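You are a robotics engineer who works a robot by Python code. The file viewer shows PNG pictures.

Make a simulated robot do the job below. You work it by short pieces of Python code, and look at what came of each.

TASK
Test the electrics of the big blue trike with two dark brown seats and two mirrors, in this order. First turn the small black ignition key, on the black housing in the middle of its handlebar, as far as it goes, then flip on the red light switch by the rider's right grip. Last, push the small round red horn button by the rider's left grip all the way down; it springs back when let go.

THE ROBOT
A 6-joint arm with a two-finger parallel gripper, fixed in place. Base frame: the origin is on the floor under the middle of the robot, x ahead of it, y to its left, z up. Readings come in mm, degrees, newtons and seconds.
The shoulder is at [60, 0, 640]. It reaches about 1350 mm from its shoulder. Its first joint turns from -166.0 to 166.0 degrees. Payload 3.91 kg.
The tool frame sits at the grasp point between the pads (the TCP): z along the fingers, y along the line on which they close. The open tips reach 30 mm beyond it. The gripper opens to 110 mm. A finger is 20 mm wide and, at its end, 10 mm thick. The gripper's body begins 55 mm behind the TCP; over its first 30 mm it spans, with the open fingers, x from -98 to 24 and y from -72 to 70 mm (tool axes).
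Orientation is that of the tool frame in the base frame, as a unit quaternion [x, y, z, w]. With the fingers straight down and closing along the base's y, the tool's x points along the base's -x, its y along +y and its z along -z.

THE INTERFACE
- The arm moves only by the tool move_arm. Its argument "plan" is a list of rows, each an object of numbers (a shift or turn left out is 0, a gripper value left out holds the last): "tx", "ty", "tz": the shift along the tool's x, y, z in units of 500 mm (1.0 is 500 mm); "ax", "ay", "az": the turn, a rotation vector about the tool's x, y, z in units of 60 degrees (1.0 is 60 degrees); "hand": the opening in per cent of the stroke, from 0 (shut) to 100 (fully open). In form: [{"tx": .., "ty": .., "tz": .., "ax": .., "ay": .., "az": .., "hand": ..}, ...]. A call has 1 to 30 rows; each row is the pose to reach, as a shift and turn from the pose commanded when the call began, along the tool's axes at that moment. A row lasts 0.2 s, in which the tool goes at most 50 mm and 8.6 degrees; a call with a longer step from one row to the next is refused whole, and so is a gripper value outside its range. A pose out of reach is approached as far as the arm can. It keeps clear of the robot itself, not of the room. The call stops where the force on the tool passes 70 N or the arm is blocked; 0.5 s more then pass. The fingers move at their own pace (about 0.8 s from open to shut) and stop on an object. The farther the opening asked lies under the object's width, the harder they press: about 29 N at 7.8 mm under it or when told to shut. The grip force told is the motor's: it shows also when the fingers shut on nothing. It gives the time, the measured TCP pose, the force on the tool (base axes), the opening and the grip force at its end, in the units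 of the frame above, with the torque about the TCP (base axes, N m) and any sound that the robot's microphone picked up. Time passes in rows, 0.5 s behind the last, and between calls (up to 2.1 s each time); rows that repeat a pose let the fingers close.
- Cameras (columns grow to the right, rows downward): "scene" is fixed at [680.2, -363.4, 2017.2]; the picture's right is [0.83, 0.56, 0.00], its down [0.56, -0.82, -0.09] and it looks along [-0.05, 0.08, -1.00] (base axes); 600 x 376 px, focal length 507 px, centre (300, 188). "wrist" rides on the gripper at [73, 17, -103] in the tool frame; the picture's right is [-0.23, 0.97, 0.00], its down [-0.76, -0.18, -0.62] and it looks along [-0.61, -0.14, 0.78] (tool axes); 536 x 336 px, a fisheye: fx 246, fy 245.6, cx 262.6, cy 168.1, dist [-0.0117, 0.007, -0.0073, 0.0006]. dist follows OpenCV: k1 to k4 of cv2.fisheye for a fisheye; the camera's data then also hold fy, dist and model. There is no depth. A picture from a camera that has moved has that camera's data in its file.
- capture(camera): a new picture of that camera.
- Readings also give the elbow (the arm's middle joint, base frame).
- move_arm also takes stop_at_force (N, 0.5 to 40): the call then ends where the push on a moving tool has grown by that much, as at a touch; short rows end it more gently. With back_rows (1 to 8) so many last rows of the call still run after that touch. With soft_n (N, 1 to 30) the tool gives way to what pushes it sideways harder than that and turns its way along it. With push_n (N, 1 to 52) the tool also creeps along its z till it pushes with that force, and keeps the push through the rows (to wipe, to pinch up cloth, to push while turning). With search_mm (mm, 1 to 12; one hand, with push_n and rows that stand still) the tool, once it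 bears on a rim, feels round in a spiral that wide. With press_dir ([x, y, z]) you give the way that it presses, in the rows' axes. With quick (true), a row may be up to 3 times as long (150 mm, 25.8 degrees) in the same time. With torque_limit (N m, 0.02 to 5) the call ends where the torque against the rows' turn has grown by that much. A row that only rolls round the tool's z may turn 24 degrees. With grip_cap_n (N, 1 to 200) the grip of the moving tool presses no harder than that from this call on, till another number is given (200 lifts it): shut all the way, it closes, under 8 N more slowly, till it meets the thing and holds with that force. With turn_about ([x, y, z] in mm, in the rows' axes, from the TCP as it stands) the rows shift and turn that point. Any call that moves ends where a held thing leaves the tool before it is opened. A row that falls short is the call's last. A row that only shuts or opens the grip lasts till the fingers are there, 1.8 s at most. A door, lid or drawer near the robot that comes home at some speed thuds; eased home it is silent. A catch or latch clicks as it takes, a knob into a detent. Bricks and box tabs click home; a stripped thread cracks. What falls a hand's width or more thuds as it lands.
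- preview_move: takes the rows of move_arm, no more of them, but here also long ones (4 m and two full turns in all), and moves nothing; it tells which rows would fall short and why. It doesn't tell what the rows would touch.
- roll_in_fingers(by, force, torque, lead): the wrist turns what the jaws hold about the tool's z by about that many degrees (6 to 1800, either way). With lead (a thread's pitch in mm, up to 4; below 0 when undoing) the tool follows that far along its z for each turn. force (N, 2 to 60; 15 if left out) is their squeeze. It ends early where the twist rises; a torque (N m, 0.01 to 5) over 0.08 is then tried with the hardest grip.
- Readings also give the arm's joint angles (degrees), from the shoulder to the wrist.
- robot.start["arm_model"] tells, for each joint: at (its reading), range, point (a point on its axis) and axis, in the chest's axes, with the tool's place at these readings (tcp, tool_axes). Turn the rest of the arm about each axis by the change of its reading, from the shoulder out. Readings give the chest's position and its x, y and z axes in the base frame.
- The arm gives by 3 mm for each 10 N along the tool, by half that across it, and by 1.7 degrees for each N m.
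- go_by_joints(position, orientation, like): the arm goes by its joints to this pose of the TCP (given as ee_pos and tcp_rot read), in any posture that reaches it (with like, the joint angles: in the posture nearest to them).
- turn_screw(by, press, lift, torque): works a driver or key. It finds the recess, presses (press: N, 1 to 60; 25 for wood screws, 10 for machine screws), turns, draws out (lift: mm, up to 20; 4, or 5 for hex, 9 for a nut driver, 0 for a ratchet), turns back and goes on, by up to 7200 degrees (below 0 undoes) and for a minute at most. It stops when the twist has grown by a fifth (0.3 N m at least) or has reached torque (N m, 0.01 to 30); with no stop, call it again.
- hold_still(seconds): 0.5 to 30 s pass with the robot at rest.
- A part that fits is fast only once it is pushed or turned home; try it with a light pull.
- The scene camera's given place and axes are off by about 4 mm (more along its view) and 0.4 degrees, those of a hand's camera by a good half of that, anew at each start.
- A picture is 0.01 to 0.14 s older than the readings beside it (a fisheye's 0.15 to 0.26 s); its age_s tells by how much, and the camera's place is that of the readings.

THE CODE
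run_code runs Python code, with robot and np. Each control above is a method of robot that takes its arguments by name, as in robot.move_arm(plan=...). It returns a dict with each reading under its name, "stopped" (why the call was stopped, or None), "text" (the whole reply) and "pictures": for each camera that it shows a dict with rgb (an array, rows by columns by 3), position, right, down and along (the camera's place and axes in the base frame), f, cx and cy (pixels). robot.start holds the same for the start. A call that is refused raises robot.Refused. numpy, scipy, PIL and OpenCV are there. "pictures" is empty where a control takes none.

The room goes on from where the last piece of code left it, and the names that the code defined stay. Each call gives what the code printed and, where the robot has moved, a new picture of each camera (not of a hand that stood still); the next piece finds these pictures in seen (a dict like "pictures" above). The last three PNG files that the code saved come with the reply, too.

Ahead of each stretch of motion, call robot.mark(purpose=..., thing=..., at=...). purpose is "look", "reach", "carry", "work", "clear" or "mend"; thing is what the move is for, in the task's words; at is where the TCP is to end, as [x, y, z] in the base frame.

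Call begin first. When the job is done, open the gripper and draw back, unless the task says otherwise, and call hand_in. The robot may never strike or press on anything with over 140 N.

Request:
begin()

```text
The code runs in /workdir/runs/start0.
t: 0.0
ee_pos: [457.0, -378.6, 1278.7]
tcp_rot: [0.001, 1.0, 0.0, 0.001]
ft_force: [0.3, -0.8, 0.6]
moment: [-0.05, -0.02, 0.02]
opening: 110.1
grip_force: 0.1
joint angles: [43.7, 1.2, 0.0, 66.2, 0.0, 112.5, -43.6]
elbow: [101.7, -41.3, 1231.8]
chest position: [62.1, -1.9, 638.6]
chest axes: [[1.0, 0.0, -0.0024], [0.0, 1.0, 0.0014], [0.0024, -0.0014, 1.0]]
at 0 s; pictures: scene, wrist
```

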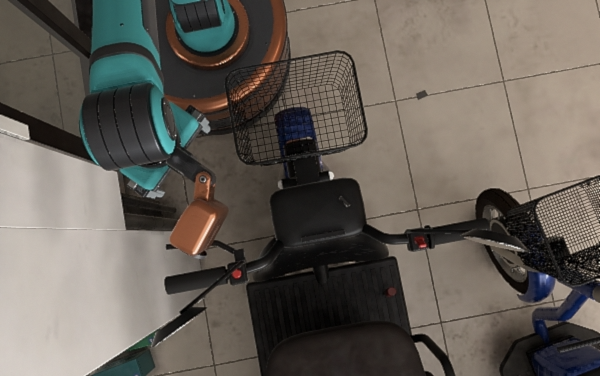

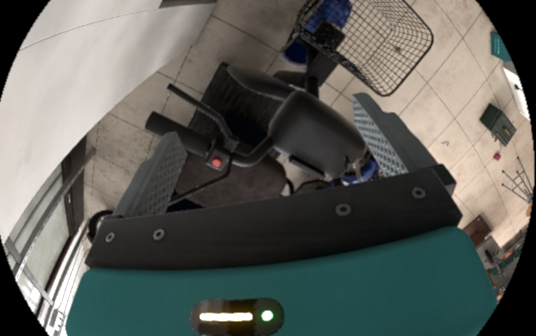

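```python
from PIL import Image
import cv2
print(robot.start.keys())
for k,v in robot.start['pictures'].items():
    print(k,{a:b for a,b in v.items() if a!='rgb'})
print(robot.start['arm_model'])
print(robot.start['text'])
def up(img,box=None,s=3,name='a.png',gamma=1.0):
    if box is not None:
        x0,y0,x1,y1=box; img=img[y0:y1,x0:x1]
    im=cv2.resize(img,None,fx=s,fy=s,interpolation=cv2.INTER_CUBIC)
    if gamma!=1.0: im=(255*(im/255.)**gamma).astype(np.uint8)
    Image.fromarray(im).save(name)
S0=robot.start['pictures']['scene'];W0=robot.start['pictures']['wrist']
up(S0['rgb'],None,2.5,'a.png',0.7)
up(S0['rgb'],(150,150,500,330),4,'b.png',0.6)
up(W0['rgb'],(120,40,420,230),5,'c.png',0.6)
```

```text
dict_keys(['stopped', 'text', 't', 'ee_pos', 'tcp_rot', 'ft_force', 'moment', 'opening', 'grip_force', 'joint angles', 'elbow', 'chest position', 'chest axes', 'pictures', 'arm_model'])
scene {'position': array([ 680.2, -363.4, 2017.2]), 'right': array([0.828 , 0.5607, 0.    ]), 'down': array([ 0.5583, -0.8245, -0.0923]), 'along': array([-0.0518,  0.0765, -0.9957]), 'f': 506.7, 'cx': 300.0, 'cy': 188.0, 'age_s': 0.038}
wrist {'position': array([ 384. , -362.9, 1382.7]), 'right': array([ 0.2287,  0.9735, -0.0021]), 'down': array([ 0.7615, -0.1776,  0.6233]), 'along': array([ 0.6064, -0.1442, -0.7819]), 'f': 246.0, 'cx': 262.6, 'cy': 168.1, 'fy': 245.6, 'dist': array([-0.0117,  0.007 , -0.0073,  0.0006]), 'model': 'fisheye', 'age_s': 0.248}
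{'at': [43.73, 1.16, 0.0, 66.18, 0.02, 112.46, -43.64], 'range': [[-164.0, 164.0], [-84.0, 118.0], [0.0, 0.0], [2.0, 147.0], [-164.0, 164.0], [-115.0, 115.0], [-172.0, 172.0]], 'point': [[-1.2, 0.7, -149.3], [-1.5, 0.9, 0.7], [0.7, -1.4, 178.5], [39.2, -38.6, 592.6], [142.8, -137.8, 703.1], [390.6, -374.9, 847.4], [390.9, -375.2, 777.4]], 'axis': [[0.0024, -0.0014, -1.0], [0.6912, 0.7227, 0.0007], [0.0, 0.0, 0.0], [0.6912, 0.7227, 0.0007], [0.6659, -0.6373, 0.3877], [0.6911, 0.7227, 0.001], [0.0051, -0.0035, -1.0]], 'slides': [False, False, False, False, False, False, False], 'tcp': [391.6, -375.7, 642.4], 'tool_axes': [[-1.0, 0.0014, -0.0051], [0.0014, 1.0, -0.0035], [0.0051, -0.0035, -1.0]]}
t: 0.0
ee_pos: [457.0, -378.6, 1278.7]
tcp_rot: [0.001, 1.0, 0.0, 0.001]
ft_force: [0.3, -0.8, 0.6]
moment: [-0.05, -0.02, 0.02]
opening: 110.1
grip_force: 0.1
joint angles: [43.7, 1.2, 0.0, 66.2, 0.0, 112.5, -43.6]
elbow: [101.7, -41.3, 1231.8]
chest position: [62.1, -1.9, 638.6]
chest axes: [[1.0, 0.0, -0.0024], [0.0, 1.0, 0.0014], [0.0024, -0.0014, 1.0]]
at 0 s; pictures: a.png, b.png, c.png
```

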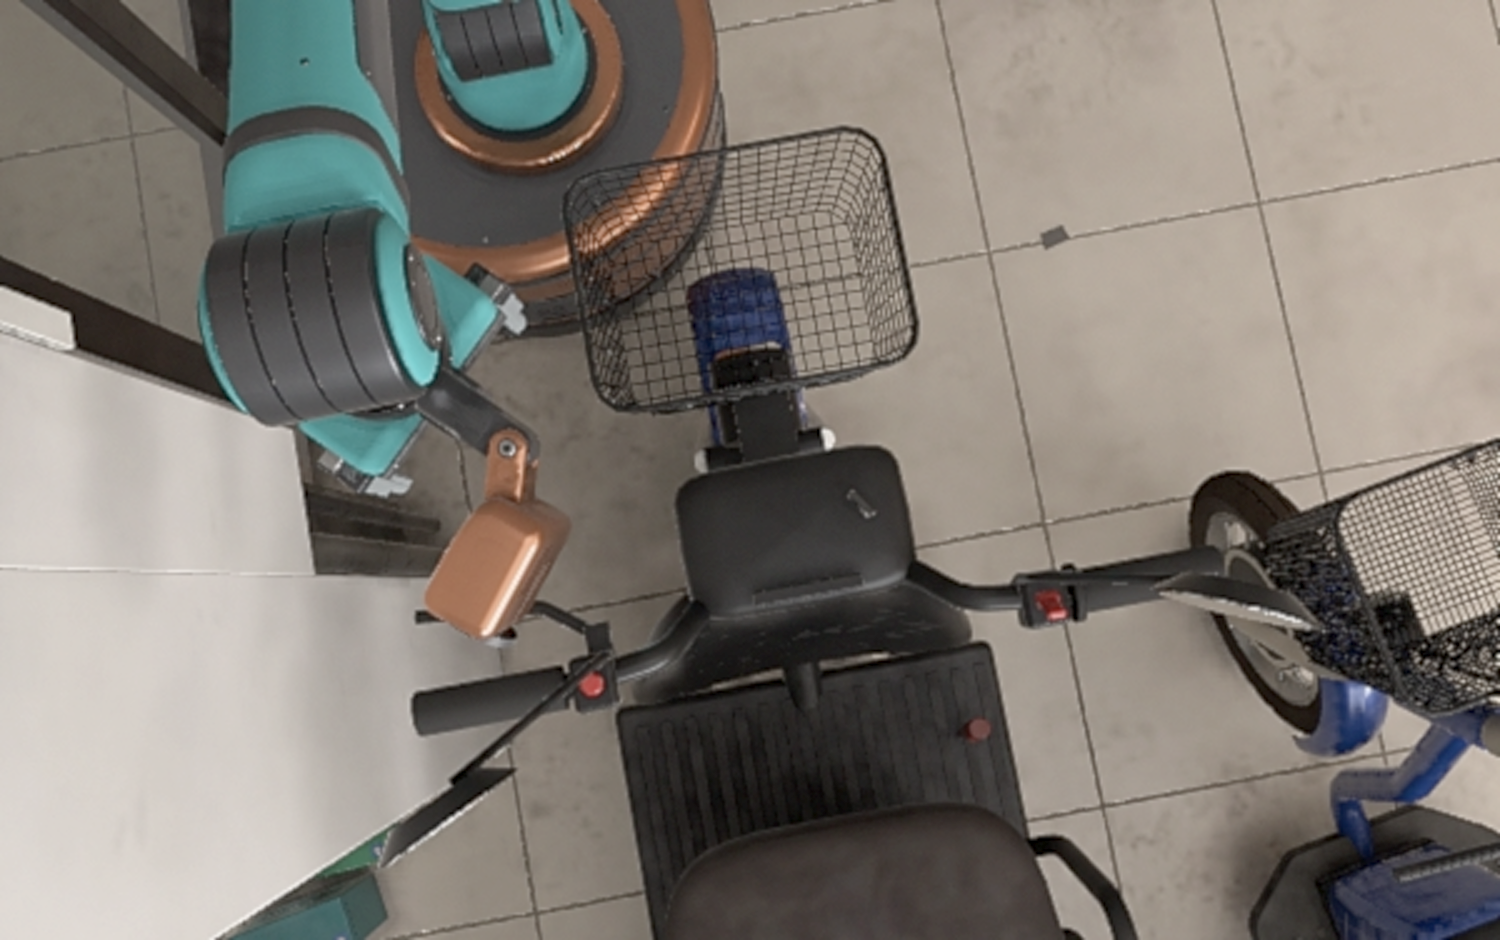

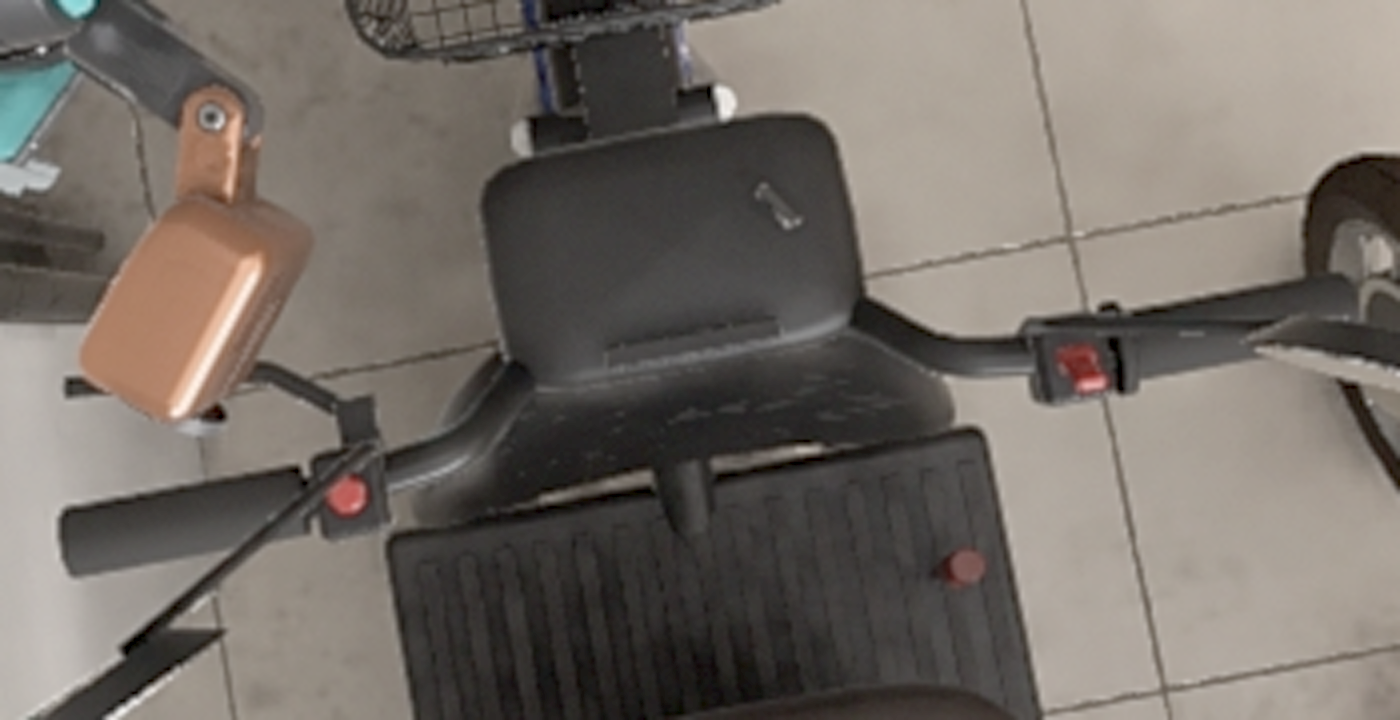

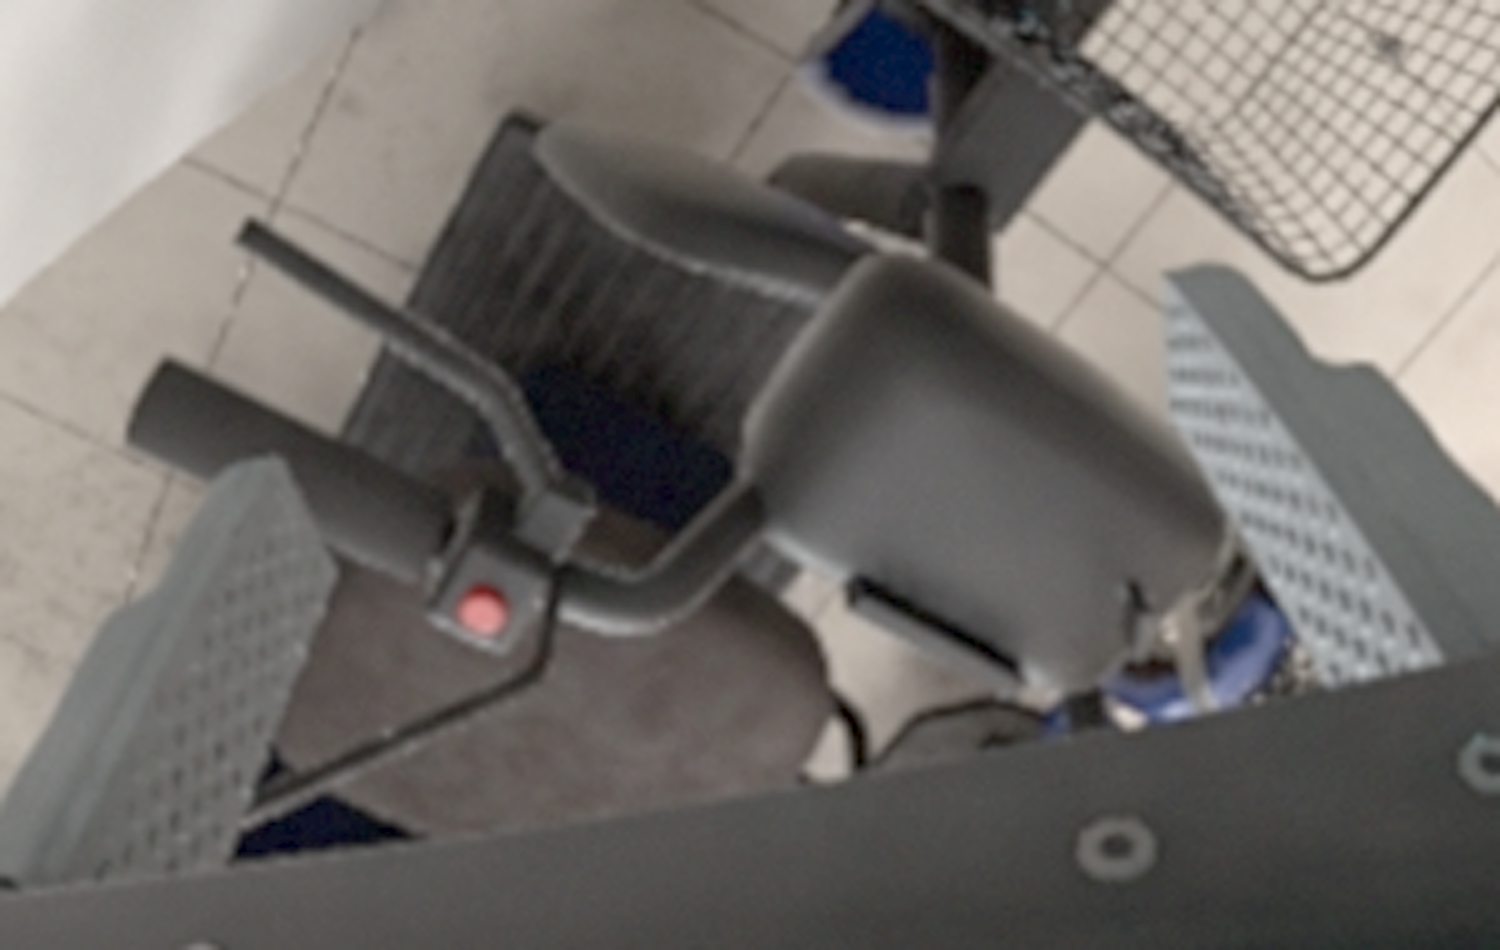

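```python
from scipy.spatial.transform import Rotation as Rot
np.set_printoptions(precision=2,suppress=True)
def ray(P,u,v):
    if P.get('model')=='fisheye':
        K=np.array([[P['f'],0,P['cx']],[0,P['fy'],P['cy']],[0,0,1.]])
        xd=(u-P['cx'])/P['f']; yd=(v-P['cy'])/P['fy']; rd=np.hypot(xd,yd); th=rd; k=P['dist']
        for i in range(20):
            th=rd/(1+k[0]*th**2+k[1]*th**4+k[2]*th**6+k[3]*th**8)
        d=np.array([np.sin(th)*xd/max(rd,1e-9),np.sin(th)*yd/max(rd,1e-9),np.cos(th)])
    else:
        d=np.array([(u-P['cx'])/P['f'],(v-P['cy'])/P['f'],1.])
    w=d[0]*np.array(P['right'])+d[1]*np.array(P['down'])+d[2]*np.array(P['along'])
    return np.array(P['position'],float),w/np.linalg.norm(w)
def proj(P,X):
    d=np.array(X,float)-P['position']; c=np.array([d@P['right'],d@P['down'],d@P['along']])
    if P.get('model')=='fisheye':
        r=np.hypot(c[0],c[1]); th=np.arctan2(r,c[2]); k=P['dist']
        rd=th*(1+k[0]*th**2+k[1]*th**4+k[2]*th**6+k[3]*th**8)
        return np.array([P['cx']+P['f']*rd*c[0]/r,P['cy']+P['fy']*rd*c[1]/r])
    return np.array([P['cx']+P['f']*c[0]/c[2],P['cy']+P['f']*c[1]/c[2]])
def tri(obs):
    A=np.zeros((3,3));b=np.zeros(3);R=[]
    for P,u,v in obs:
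        o,d=ray(P,u,v);M=np.eye(3)-np.outer(d,d);A+=M;b+=M@o;R.append((o,M))
    X=np.linalg.solve(A,b)
    return X,np.array([np.linalg.norm(M@(X-o)) for o,M in R])
def atz(P,u,v,z):
    o,d=ray(P,u,v); return o+d*(z-o[2])/d[2]
print('horn',tri([(S0,236.3,273.3),(W0,216.3,161.5)]))
print('key',tri([(S0,344,200.8),(W0,346.5,161.5)]))
print('left grip end',tri([(S0,166,285),(W0,149.5,120)]))
print('lever end',tri([(S0,166,246.5),(W0,168.5,86)]))
print('disp L',tri([(S0,301,239),(W0,290,158)]))
print('disp R',tri([(S0,344.5,231.5),(W0,324,174)]))
up(S0['rgb'],(325,180,365,220),20,'a.png',0.6)
up(S0['rgb'],(400,215,540,275),10,'b.png',0.6)
up(W0['rgb'],(320,135,380,195),15,'c.png',0.6)
```

```text
horn (array([ 618.38, -497.05, 1039.52]), array([5.57, 5.57]))
key (array([ 716.03, -257.53,  983.75]), array([2.22, 2.22]))
left grip end (array([ 515.85, -593.09, 1022.34]), array([5.29, 5.29]))
lever end (array([ 470.95, -534.74, 1015.59]), array([6.27, 6.27]))
disp L (array([ 686.29, -372.95,  976.23]), array([3.98, 3.98]))
disp R (array([ 752.22, -307.56,  969.32]), array([1.55, 1.55]))
at 0 s; pictures: a.png, b.png, c.png
```

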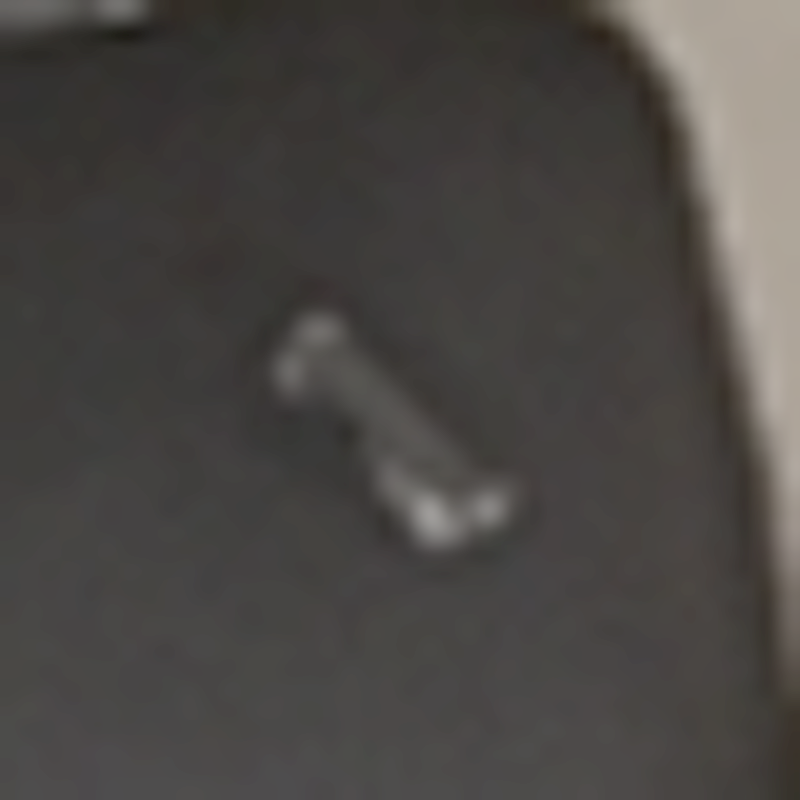

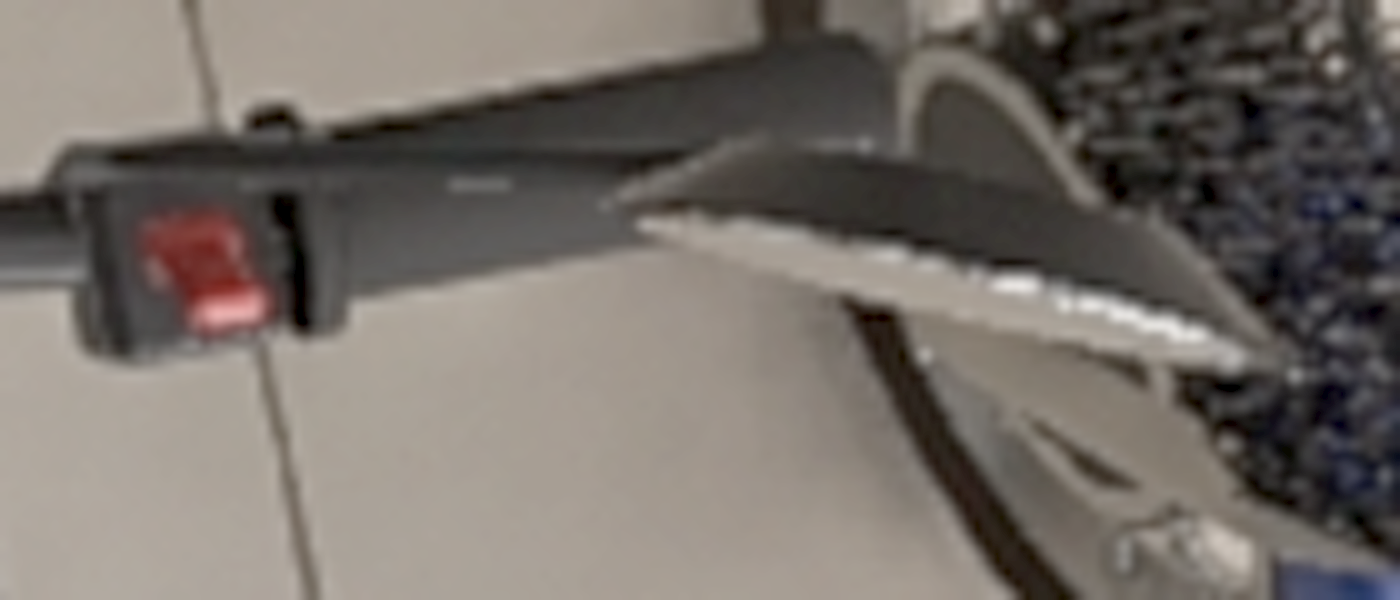

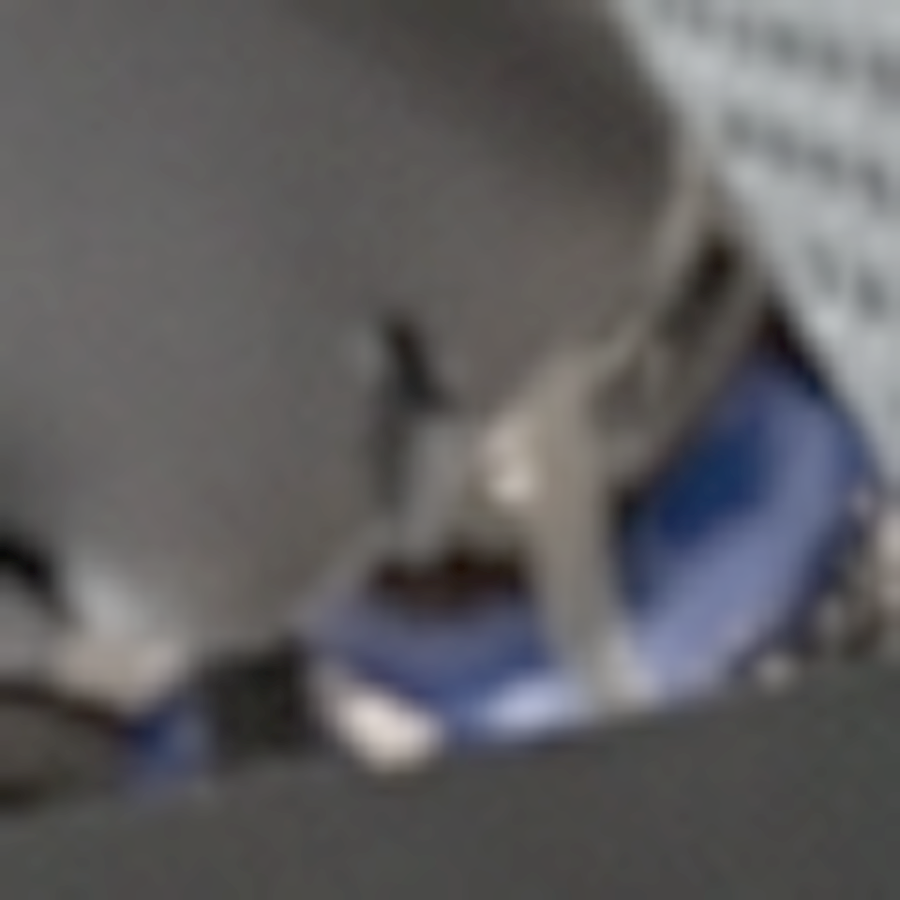

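```python
print('keytop',tri([(S0,344.3,201.7),(W0,349,167)]))
R_DOWN=Rot.from_matrix(np.array([[-1,0,0],[0,1,0],[0,0,-1.]]).T)
def yawR(y): return Rot.from_euler('z',y,degrees=True)*R_DOWN
cur={'p':np.array(robot.start['ee_pos'],float),'R':Rot.from_quat(robot.start['tcp_rot']),'h':100.}
def rows_from(poses):
    p0,R0=cur['p'],cur['R'];rows=[]
    for p,R,h in poses:
        t=R0.inv().apply(np.array(p)-p0)/500; a=np.degrees((R0.inv()*R).as_rotvec())/60
        r=dict(tx=float(t[0]),ty=float(t[1]),tz=float(t[2]),ax=float(a[0]),ay=float(a[1]),az=float(a[2]))
        if h is not None: r['hand']=float(h)
        rows.append(r)
    return rows
def line(p,R=None,h=None,step=40,astep=7,ease=True,n=None,frm=None):
    p0,R0,h0=(cur['p'],cur['R'],cur['h']) if frm is None else frm
    p=np.array(p,float); R=R0 if R is None else R
    rv=(R0.inv()*R).as_rotvec()
    k=1.5 if ease else 1
    if n is None: n=max(1,int(np.ceil(k*max(np.linalg.norm(p-p0)/step,np.degrees(np.linalg.norm(rv))/astep))))
    out=[]
    for i in range(1,n+1):
        s=i/n
        if ease: s=s*s*(3-2*s)
        out.append((p0+s*(p-p0),R0*Rot.from_rotvec(s*rv),None if h is None else h0+s*(h-h0)))
    return out
def show(r):
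    print({k:r[k] for k in ['stopped','t','ee_pos','tcp_rot','ft_force','moment','opening','grip_force','joint angles'] if k in r})
def run(poses,**kw):
    r=robot.move_arm(plan=rows_from(poses),**kw)
    hs=[h for _,_,h in poses if h is not None]
    if hs: cur['h']=hs[-1]
    if r['stopped'] is None and not any(k in kw for k in('soft_n','push_n')):
        cur['p'],cur['R']=np.array(poses[-1][0],float),poses[-1][1]
    else:
        cur['p'],cur['R']=np.array(r['ee_pos'],float),Rot.from_quat(r['tcp_rot'])
    print(r['text'])
    return r
tgt=[712,-257,1105]
robot.mark(purpose='reach',thing='ignition key',at=tgt)
r=run(line(tgt,yawR(-13),h=40,step=45))
W1=robot.capture(camera='wrist')['pictures']['wrist'];S1=robot.capture(camera='scene')['pictures']['scene']
up(W1['rgb'],None,2.8,'a.png',0.7);up(S1['rgb'],None,2.5,'b.png',0.7)
```

```text
keytop (array([ 716.57, -258.87, 1002.21]), array([0.45, 0.45]))
t: 3.6
ee_pos: [711.6, -257.3, 1106.3]
tcp_rot: [0.111, 0.994, -0.002, -0.002]
ft_force: [-0.9, -0.3, 0.0]
moment: [-0.01, 0.0, -0.01]
opening: 45.2
grip_force: 0.0
joint angles: [21.5, 10.8, 0.0, 73.5, -0.2, 95.7, -8.7]
elbow: [206.2, -56.3, 1213.9]
joints allow a turn about the tool's z of: [180.0, -160.0]
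chest position: [63.5, -0.9, 639.9]
chest axes: [[1.0, 0.0, -0.0036], [0.0, 1.0, 0.0011], [0.0036, -0.0011, 1.0]]
at 4 s; pictures: scene, wrist, a.png, b.png
```

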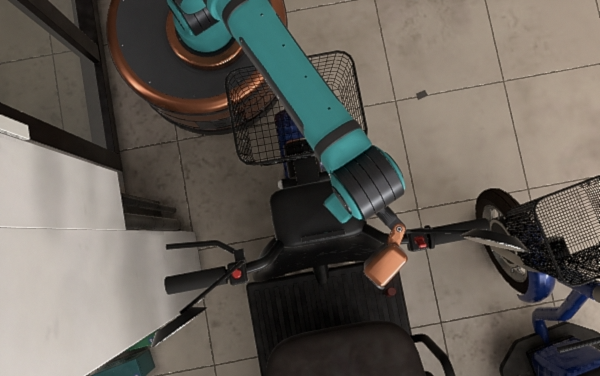

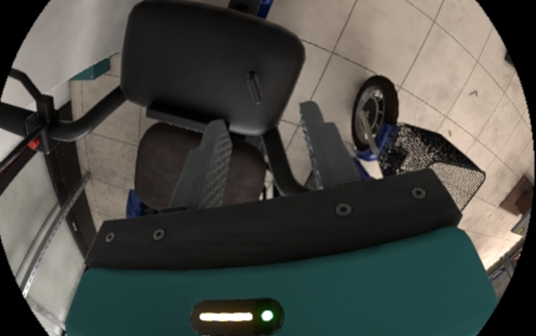

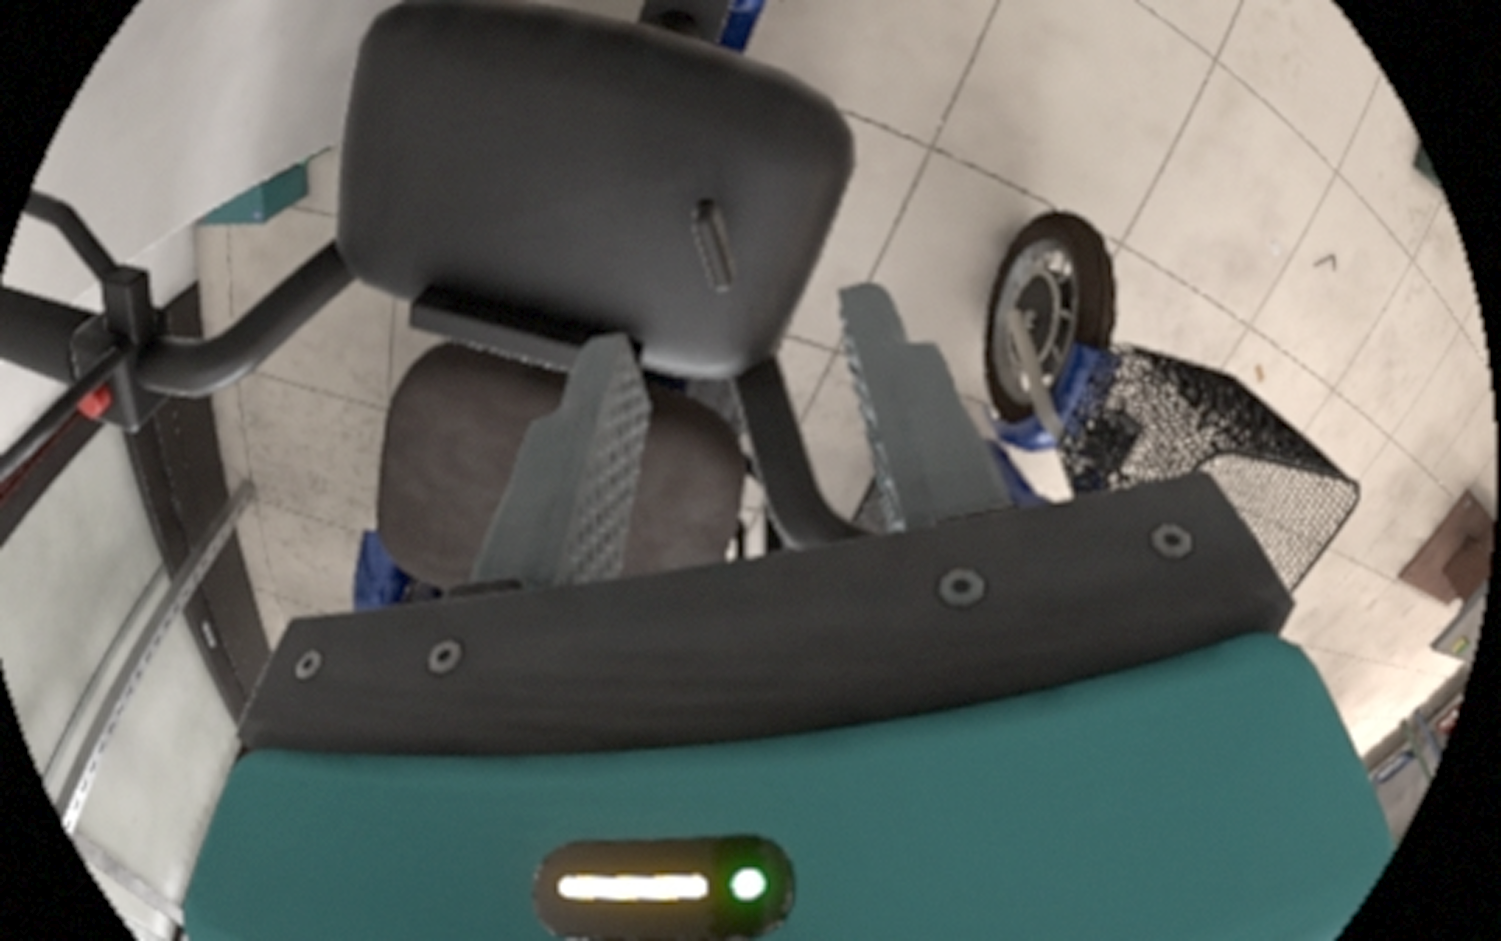

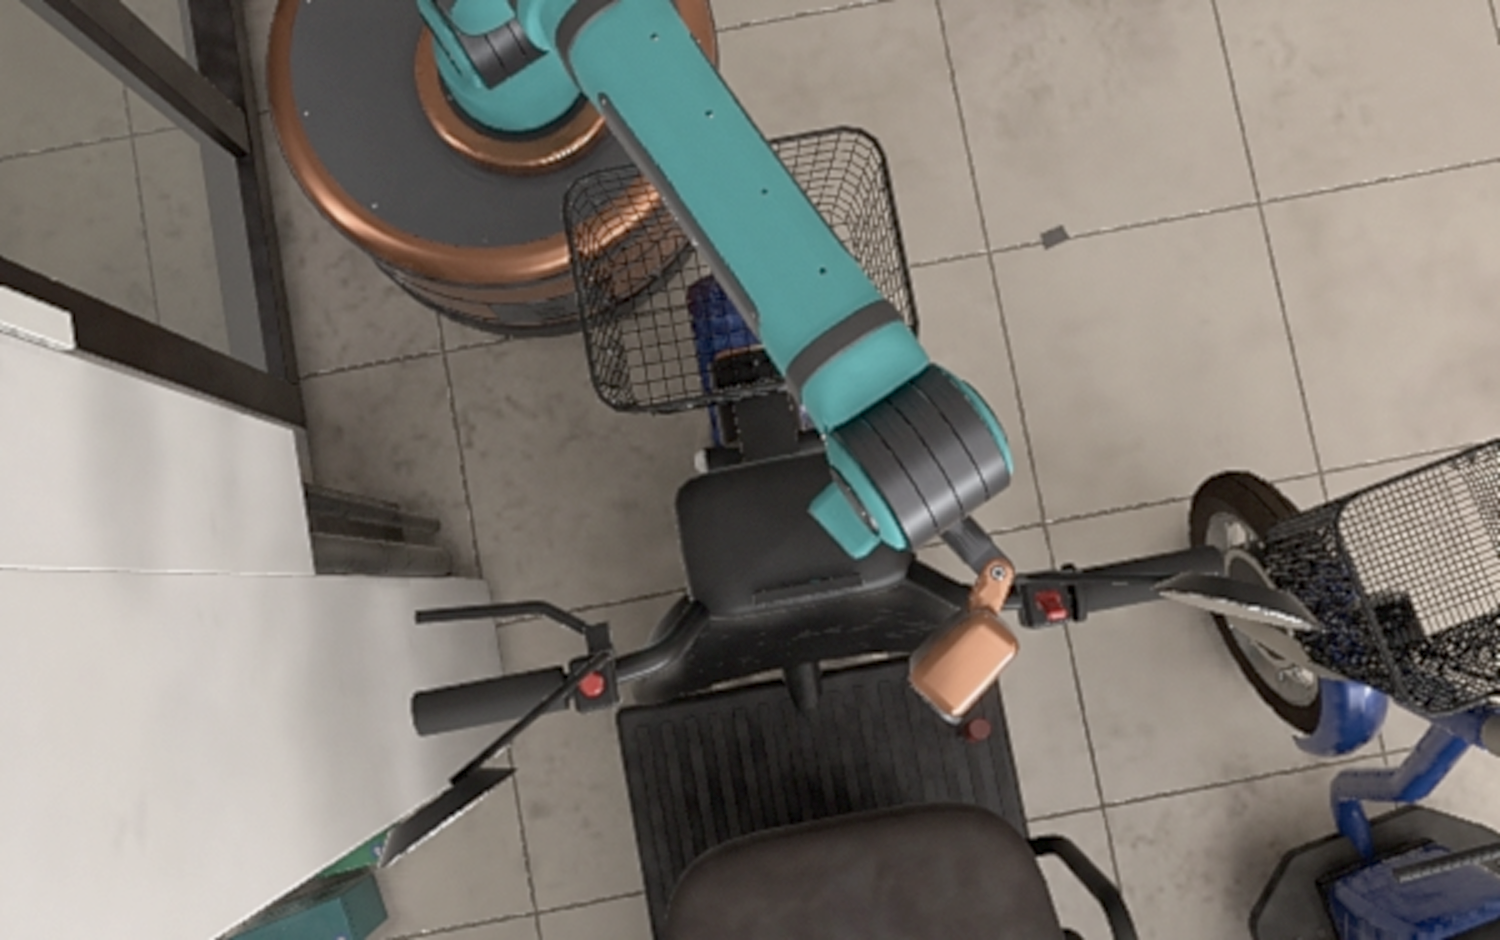

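```python
def avg(cam,n=8):
    Ps=[robot.capture(camera=cam)['pictures'][cam] for i in range(n)]
    P=dict(Ps[-1]);P['rgb']=np.mean([p['rgb'].astype(float) for p in Ps],0).round().astype(np.uint8);return P
W1=avg('wrist');S1=avg('scene')
print({k:v for k,v in W1.items() if k!='rgb'})
def upn(img,box,s,name,lo=None,hi=None,gamma=0.8):
    x0,y0,x1,y1=box; c=img[y0:y1,x0:x1].astype(np.float32)
    lo=c.min() if lo is None else lo; hi=c.max() if hi is None else hi
    im=cv2.resize(c,None,fx=s,fy=s,interpolation=cv2.INTER_CUBIC)
    im=np.clip((im-lo)/(hi-lo),0,1)**gamma
    Image.fromarray((im*255).astype(np.uint8)).save(name)
upn(W1['rgb'],(225,55,285,115),15,'a.png')
upn(W1['rgb'],(0,50,130,190),7,'b.png')
upn(W0['rgb'],(330,145,370,185),20,'c.png')
```

```text
{'position': array([ 644.8, -223.7, 1211.4]), 'right': array([ 0.44,  0.9 , -0.01]), 'down': array([ 0.71, -0.34,  0.62]), 'along': array([ 0.56, -0.28, -0.78]), 'f': 246.0, 'cx': 262.6, 'cy': 168.1, 'fy': 245.6, 'dist': array([-0.01,  0.01, -0.01,  0.  ]), 'model': 'fisheye', 'age_s': 0.243}
at 4 s; pictures: a.png, b.png, c.png
```

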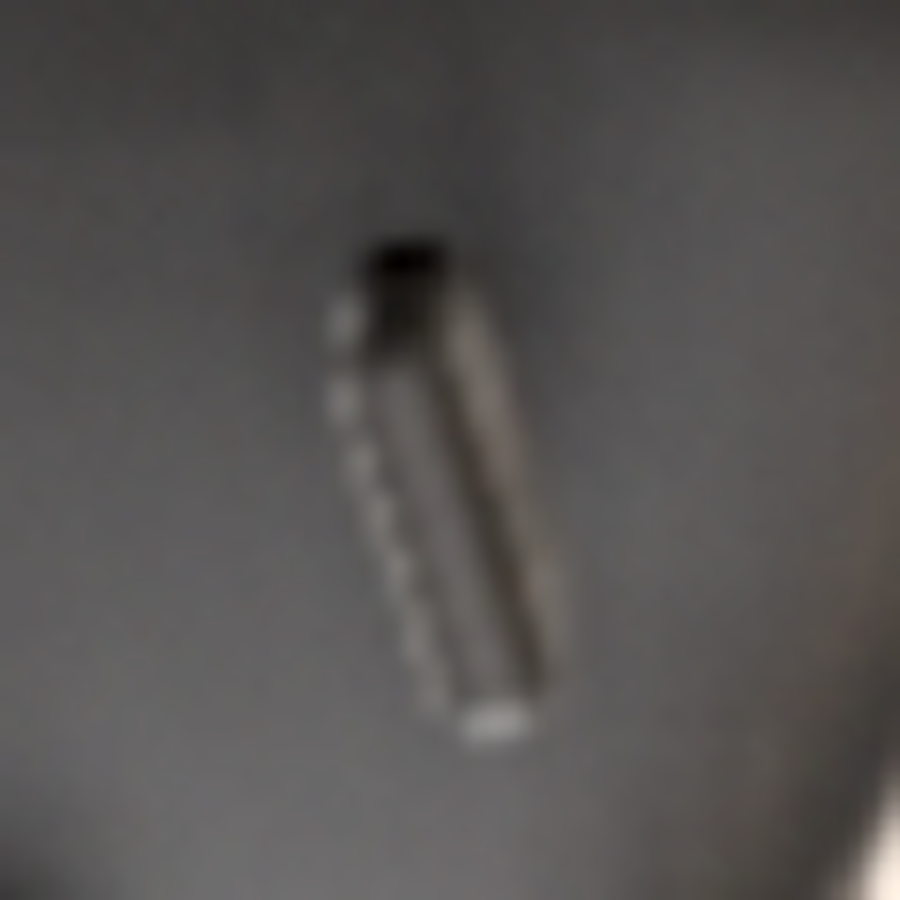

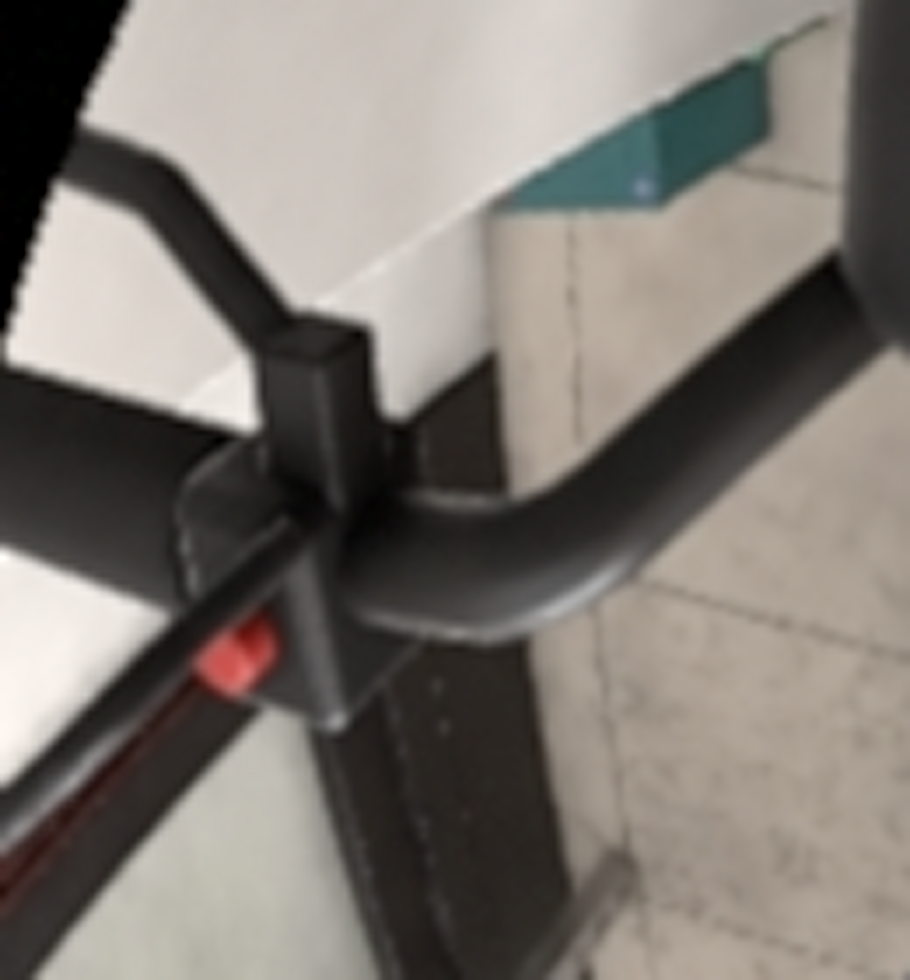

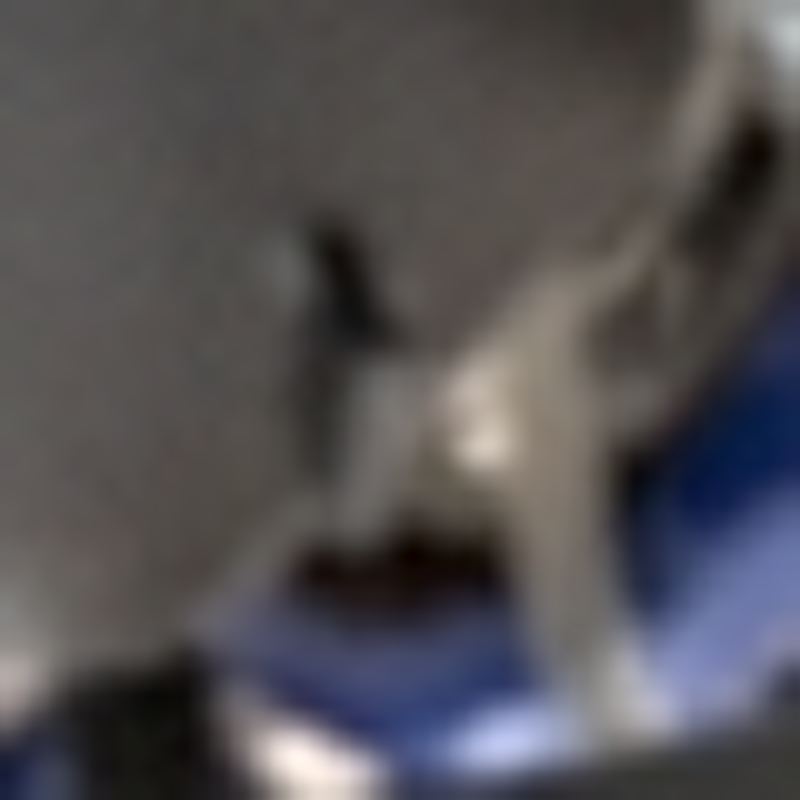

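```python
for nm,o in dict(nb=[(W1,251.7,70.8),(W0,346.2,155.3)],nt=[(W1,251,78.5),(W0,348.75,162.25)],ft=[(W1,257.6,102.8),(W0,347.5,171.2)],
  nt3=[(W1,251,78.5),(W0,348.75,162.25),(S0,339.75,197)],ft3=[(W1,257.6,102.8),(W0,347.5,171.2),(S0,347.6,205.5)],
  ntS=[(W1,251,78.5),(S0,339.75,197)],ftS=[(W1,257.6,102.8),(S0,347.6,205.5)],
  horn=[(W1,31.5,143.8),(W0,216.3,161.5)],horn3=[(W1,31.5,143.8),(W0,216.3,161.5),(S0,236.3,273.3)],
  dispL=[(W1,147,116),(W0,289.5,159.5)]).items():
    print(nm,*tri(o))
for z in (990,1000,1010):
    a=atz(W1,251,78.5,z);b=atz(W1,257.6,102.8,z);print(z,a,b,(a+b)/2,np.degrees(np.arctan2(*(b-a)[[1,0]])),np.linalg.norm(b-a))
    a=atz(S0,339.75,197,z);b=atz(S0,347.6,205.5,z);print(' S',a,b,(a+b)/2,np.degrees(np.arctan2(*(b-a)[[1,0]])),np.linalg.norm(b-a))
```

```text
nb [ 695.83 -261.31  988.58] [0.01 0.01]
nt [ 697.04 -261.63 1010.04] [0.36 0.36]
ft [ 718.38 -265.66 1012.55] [0.42 0.42]
nt3 [ 700.84 -259.66 1005.87] [3.84 1.06 4.5 ]
ft3 [ 723.3  -264.25 1007.01] [3.86 0.41 3.77]
ntS [ 700.32 -259.02 1009.11] [4.11 4.11]
ftS [ 723.31 -264.39 1007.59] [3.81 3.81]
horn [ 612.97 -500.22 1048.53] [1.95 1.95]
horn3 [ 615.6  -495.51 1049.65] [3.01 5.88 7.31]
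dispL [ 681.84 -379.54  990.33] [2.62 2.62]
990 [ 701.98 -265.08  990.  ] [ 727.08 -270.78  990.  ] [ 714.53 -267.93  990.  ] -12.792142120838218 25.74003413433403
 S [ 703.96 -254.39  990.  ] [ 726.75 -259.85  990.  ] [ 715.36 -257.12  990.  ] -13.473951210504872 23.430416656948218
1000 [ 699.39 -263.21 1000.  ] [ 723.36 -268.66 1000.  ] [ 711.38 -265.94 1000.  ] -12.792142120838227 24.57743096656811
 S [ 703.73 -255.45 1000.  ] [ 726.3  -260.86 1000.  ] [ 715.01 -258.15 1000.  ] -13.47395121050487 23.202316806315984
1010 [ 696.81 -261.35 1010.  ] [ 719.64 -266.53 1010.  ] [ 708.23 -263.94 1010.  ] -12.792142120838186 23.41482779880253
 S [ 703.5  -256.51 1010.  ] [ 725.84 -261.87 1010.  ] [ 714.67 -259.19 1010.  ] -13.473951210504866 22.974216955683747
at 4 s; pictures: none, as the robot has not moved
```

```python
st=robot.capture(camera='wrist');print(st['text'])
def tool2base(P_,q,X): return np.array(P_)+Rot.from_quat(q).apply(X)
def overlay(P,box,s,pts,name,gamma=0.7,lines=()):
    x0,y0,x1,y1=box
    im=cv2.resize(P['rgb'][y0:y1,x0:x1],None,fx=s,fy=s,interpolation=cv2.INTER_CUBIC)
    im=np.ascontiguousarray((255*(im/255.)**gamma).astype(np.uint8))
    f=lambda X:tuple(int(round(c)) for c in (proj(P,X)-[x0,y0]+0.5)*s)
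    for X in pts: cv2.circle(im,f(X),3,(255,0,0),-1)
    for a,b in lines:
        a=np.array(a,float);b=np.array(b,float)
        for t in np.arange(0,1,0.1): cv2.line(im,f(a+(b-a)*t),f(a+(b-a)*(t+0.1)),(255,255,0),1)
    Image.fromarray(im).save(name)
def fingerpts(pos,q,op):
    return [tool2base(pos,q,[x,sy*(op/2+dy),z]) for x in(-10,10) for sy in(-1,1) for dy in (0,10) for z in (30,)]+[tool2base(pos,q,[x,sy*op/2,0]) for x in(-10,10) for sy in(-1,1)]
pos1=st.get('ee_pos',r['ee_pos']);q1=st.get('tcp_rot',r['tcp_rot']);op1=st.get('opening',44)
overlay(W1,(160,80,360,220),7,fingerpts(pos1,q1,op1),'a.png')
overlay(W0,(100,70,440,230),4,fingerpts(robot.start['ee_pos'],robot.start['tcp_rot'],110),'b.png')
```

```text
taken
at 4 s; pictures: a.png, b.png
```

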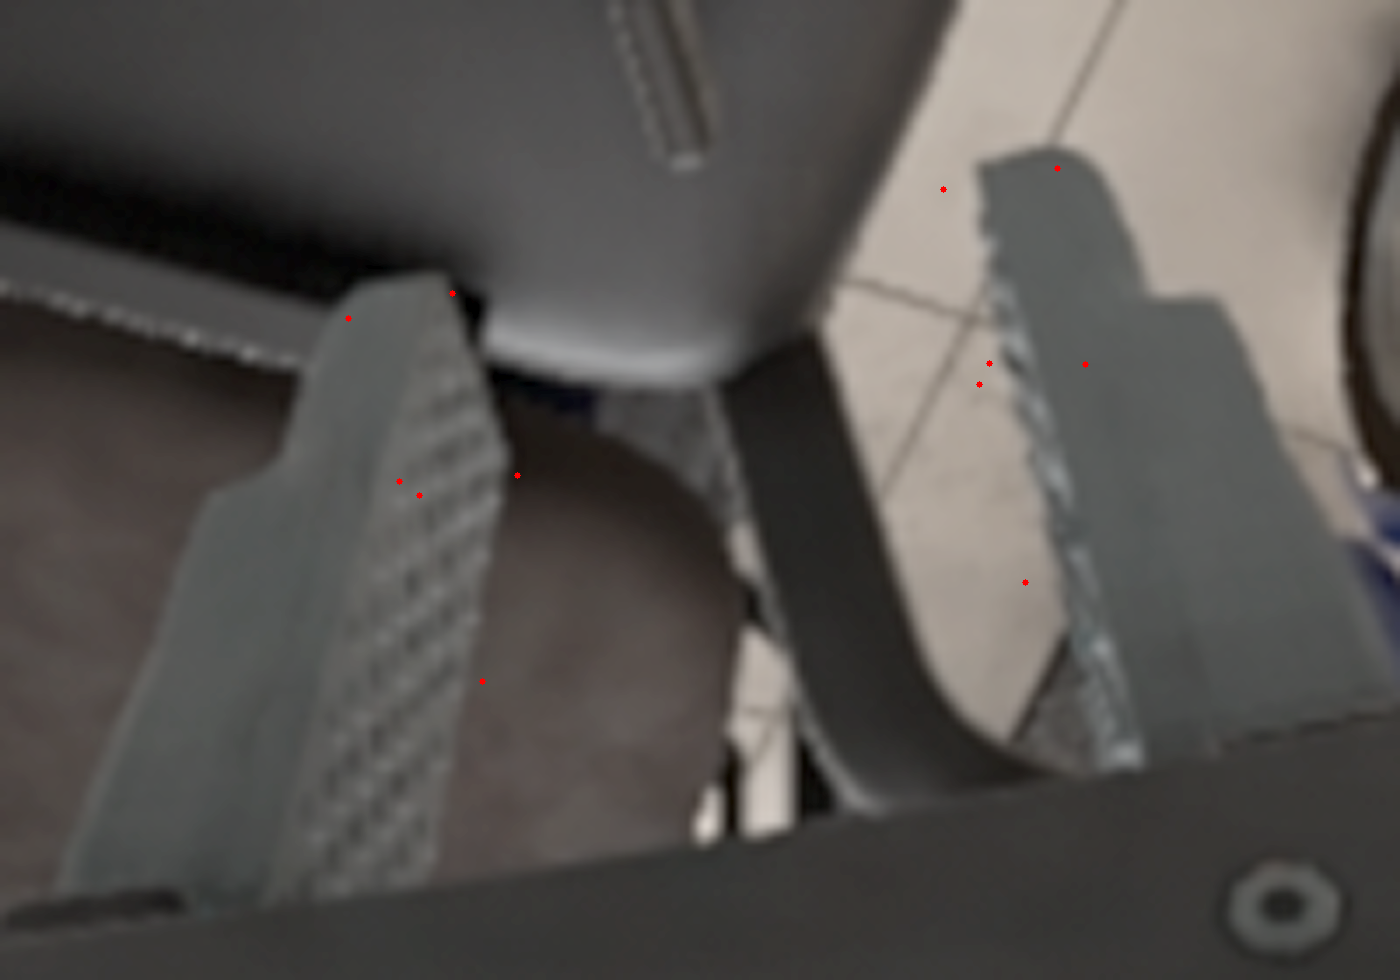

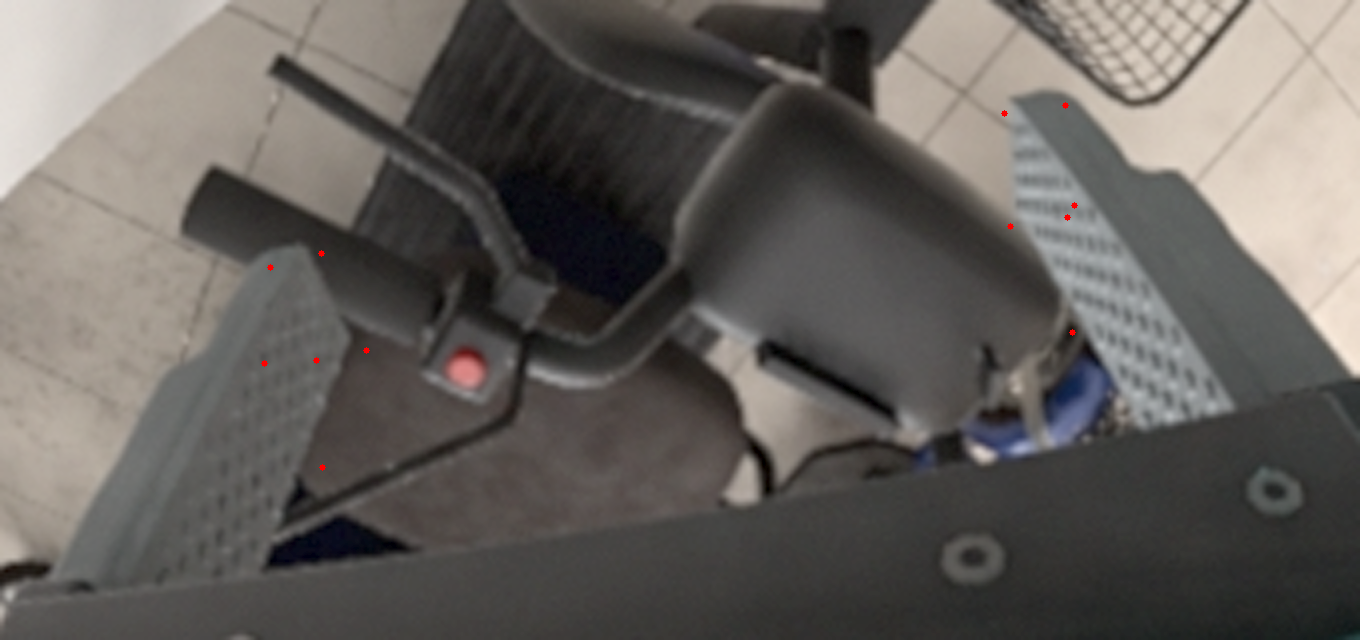

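```python
tgt=[708.5,-264.5,1052]
robot.mark(purpose='reach',thing='ignition key',at=tgt)
r=run(line(tgt,yawR(-13),h=25,step=25))
W2=avg('wrist');r2=r
print(proj(W2,[697.04,-261.63,1010.04]),proj(W2,[718.38,-265.66,1012.55]),proj(W2,[695.83,-261.31,988.58]))
overlay(W2,(200,70,330,190),8,fingerpts(r['ee_pos'],r['tcp_rot'],r['opening']),'a.png')
upn(W2['rgb'],(225,80,295,150),13,'b.png')
```

```text
t: 5.2
ee_pos: [709.0, -264.3, 1052.1]
tcp_rot: [0.111, 0.994, 0.0, -0.003]
ft_force: [-0.5, -0.6, -0.3]
moment: [-0.02, 0.03, -0.03]
opening: 27.2
grip_force: 0.1
joint angles: [22.2, 10.1, 0.0, 80.0, -0.1, 89.9, -9.4]
elbow: [196.5, -58.0, 1215.6]
joints allow a turn about the tool's z of: [180.0, -160.0]
chest position: [63.6, -1.0, 639.8]
chest axes: [[1.0, 0.0, -0.0038], [0.0, 1.0, 0.0012], [0.0038, -0.0012, 1.0]]
[258.5  105.81] [267.02 135.28] [258.62  92.57]
at 5 s; pictures: scene, wrist, a.png, b.png
```

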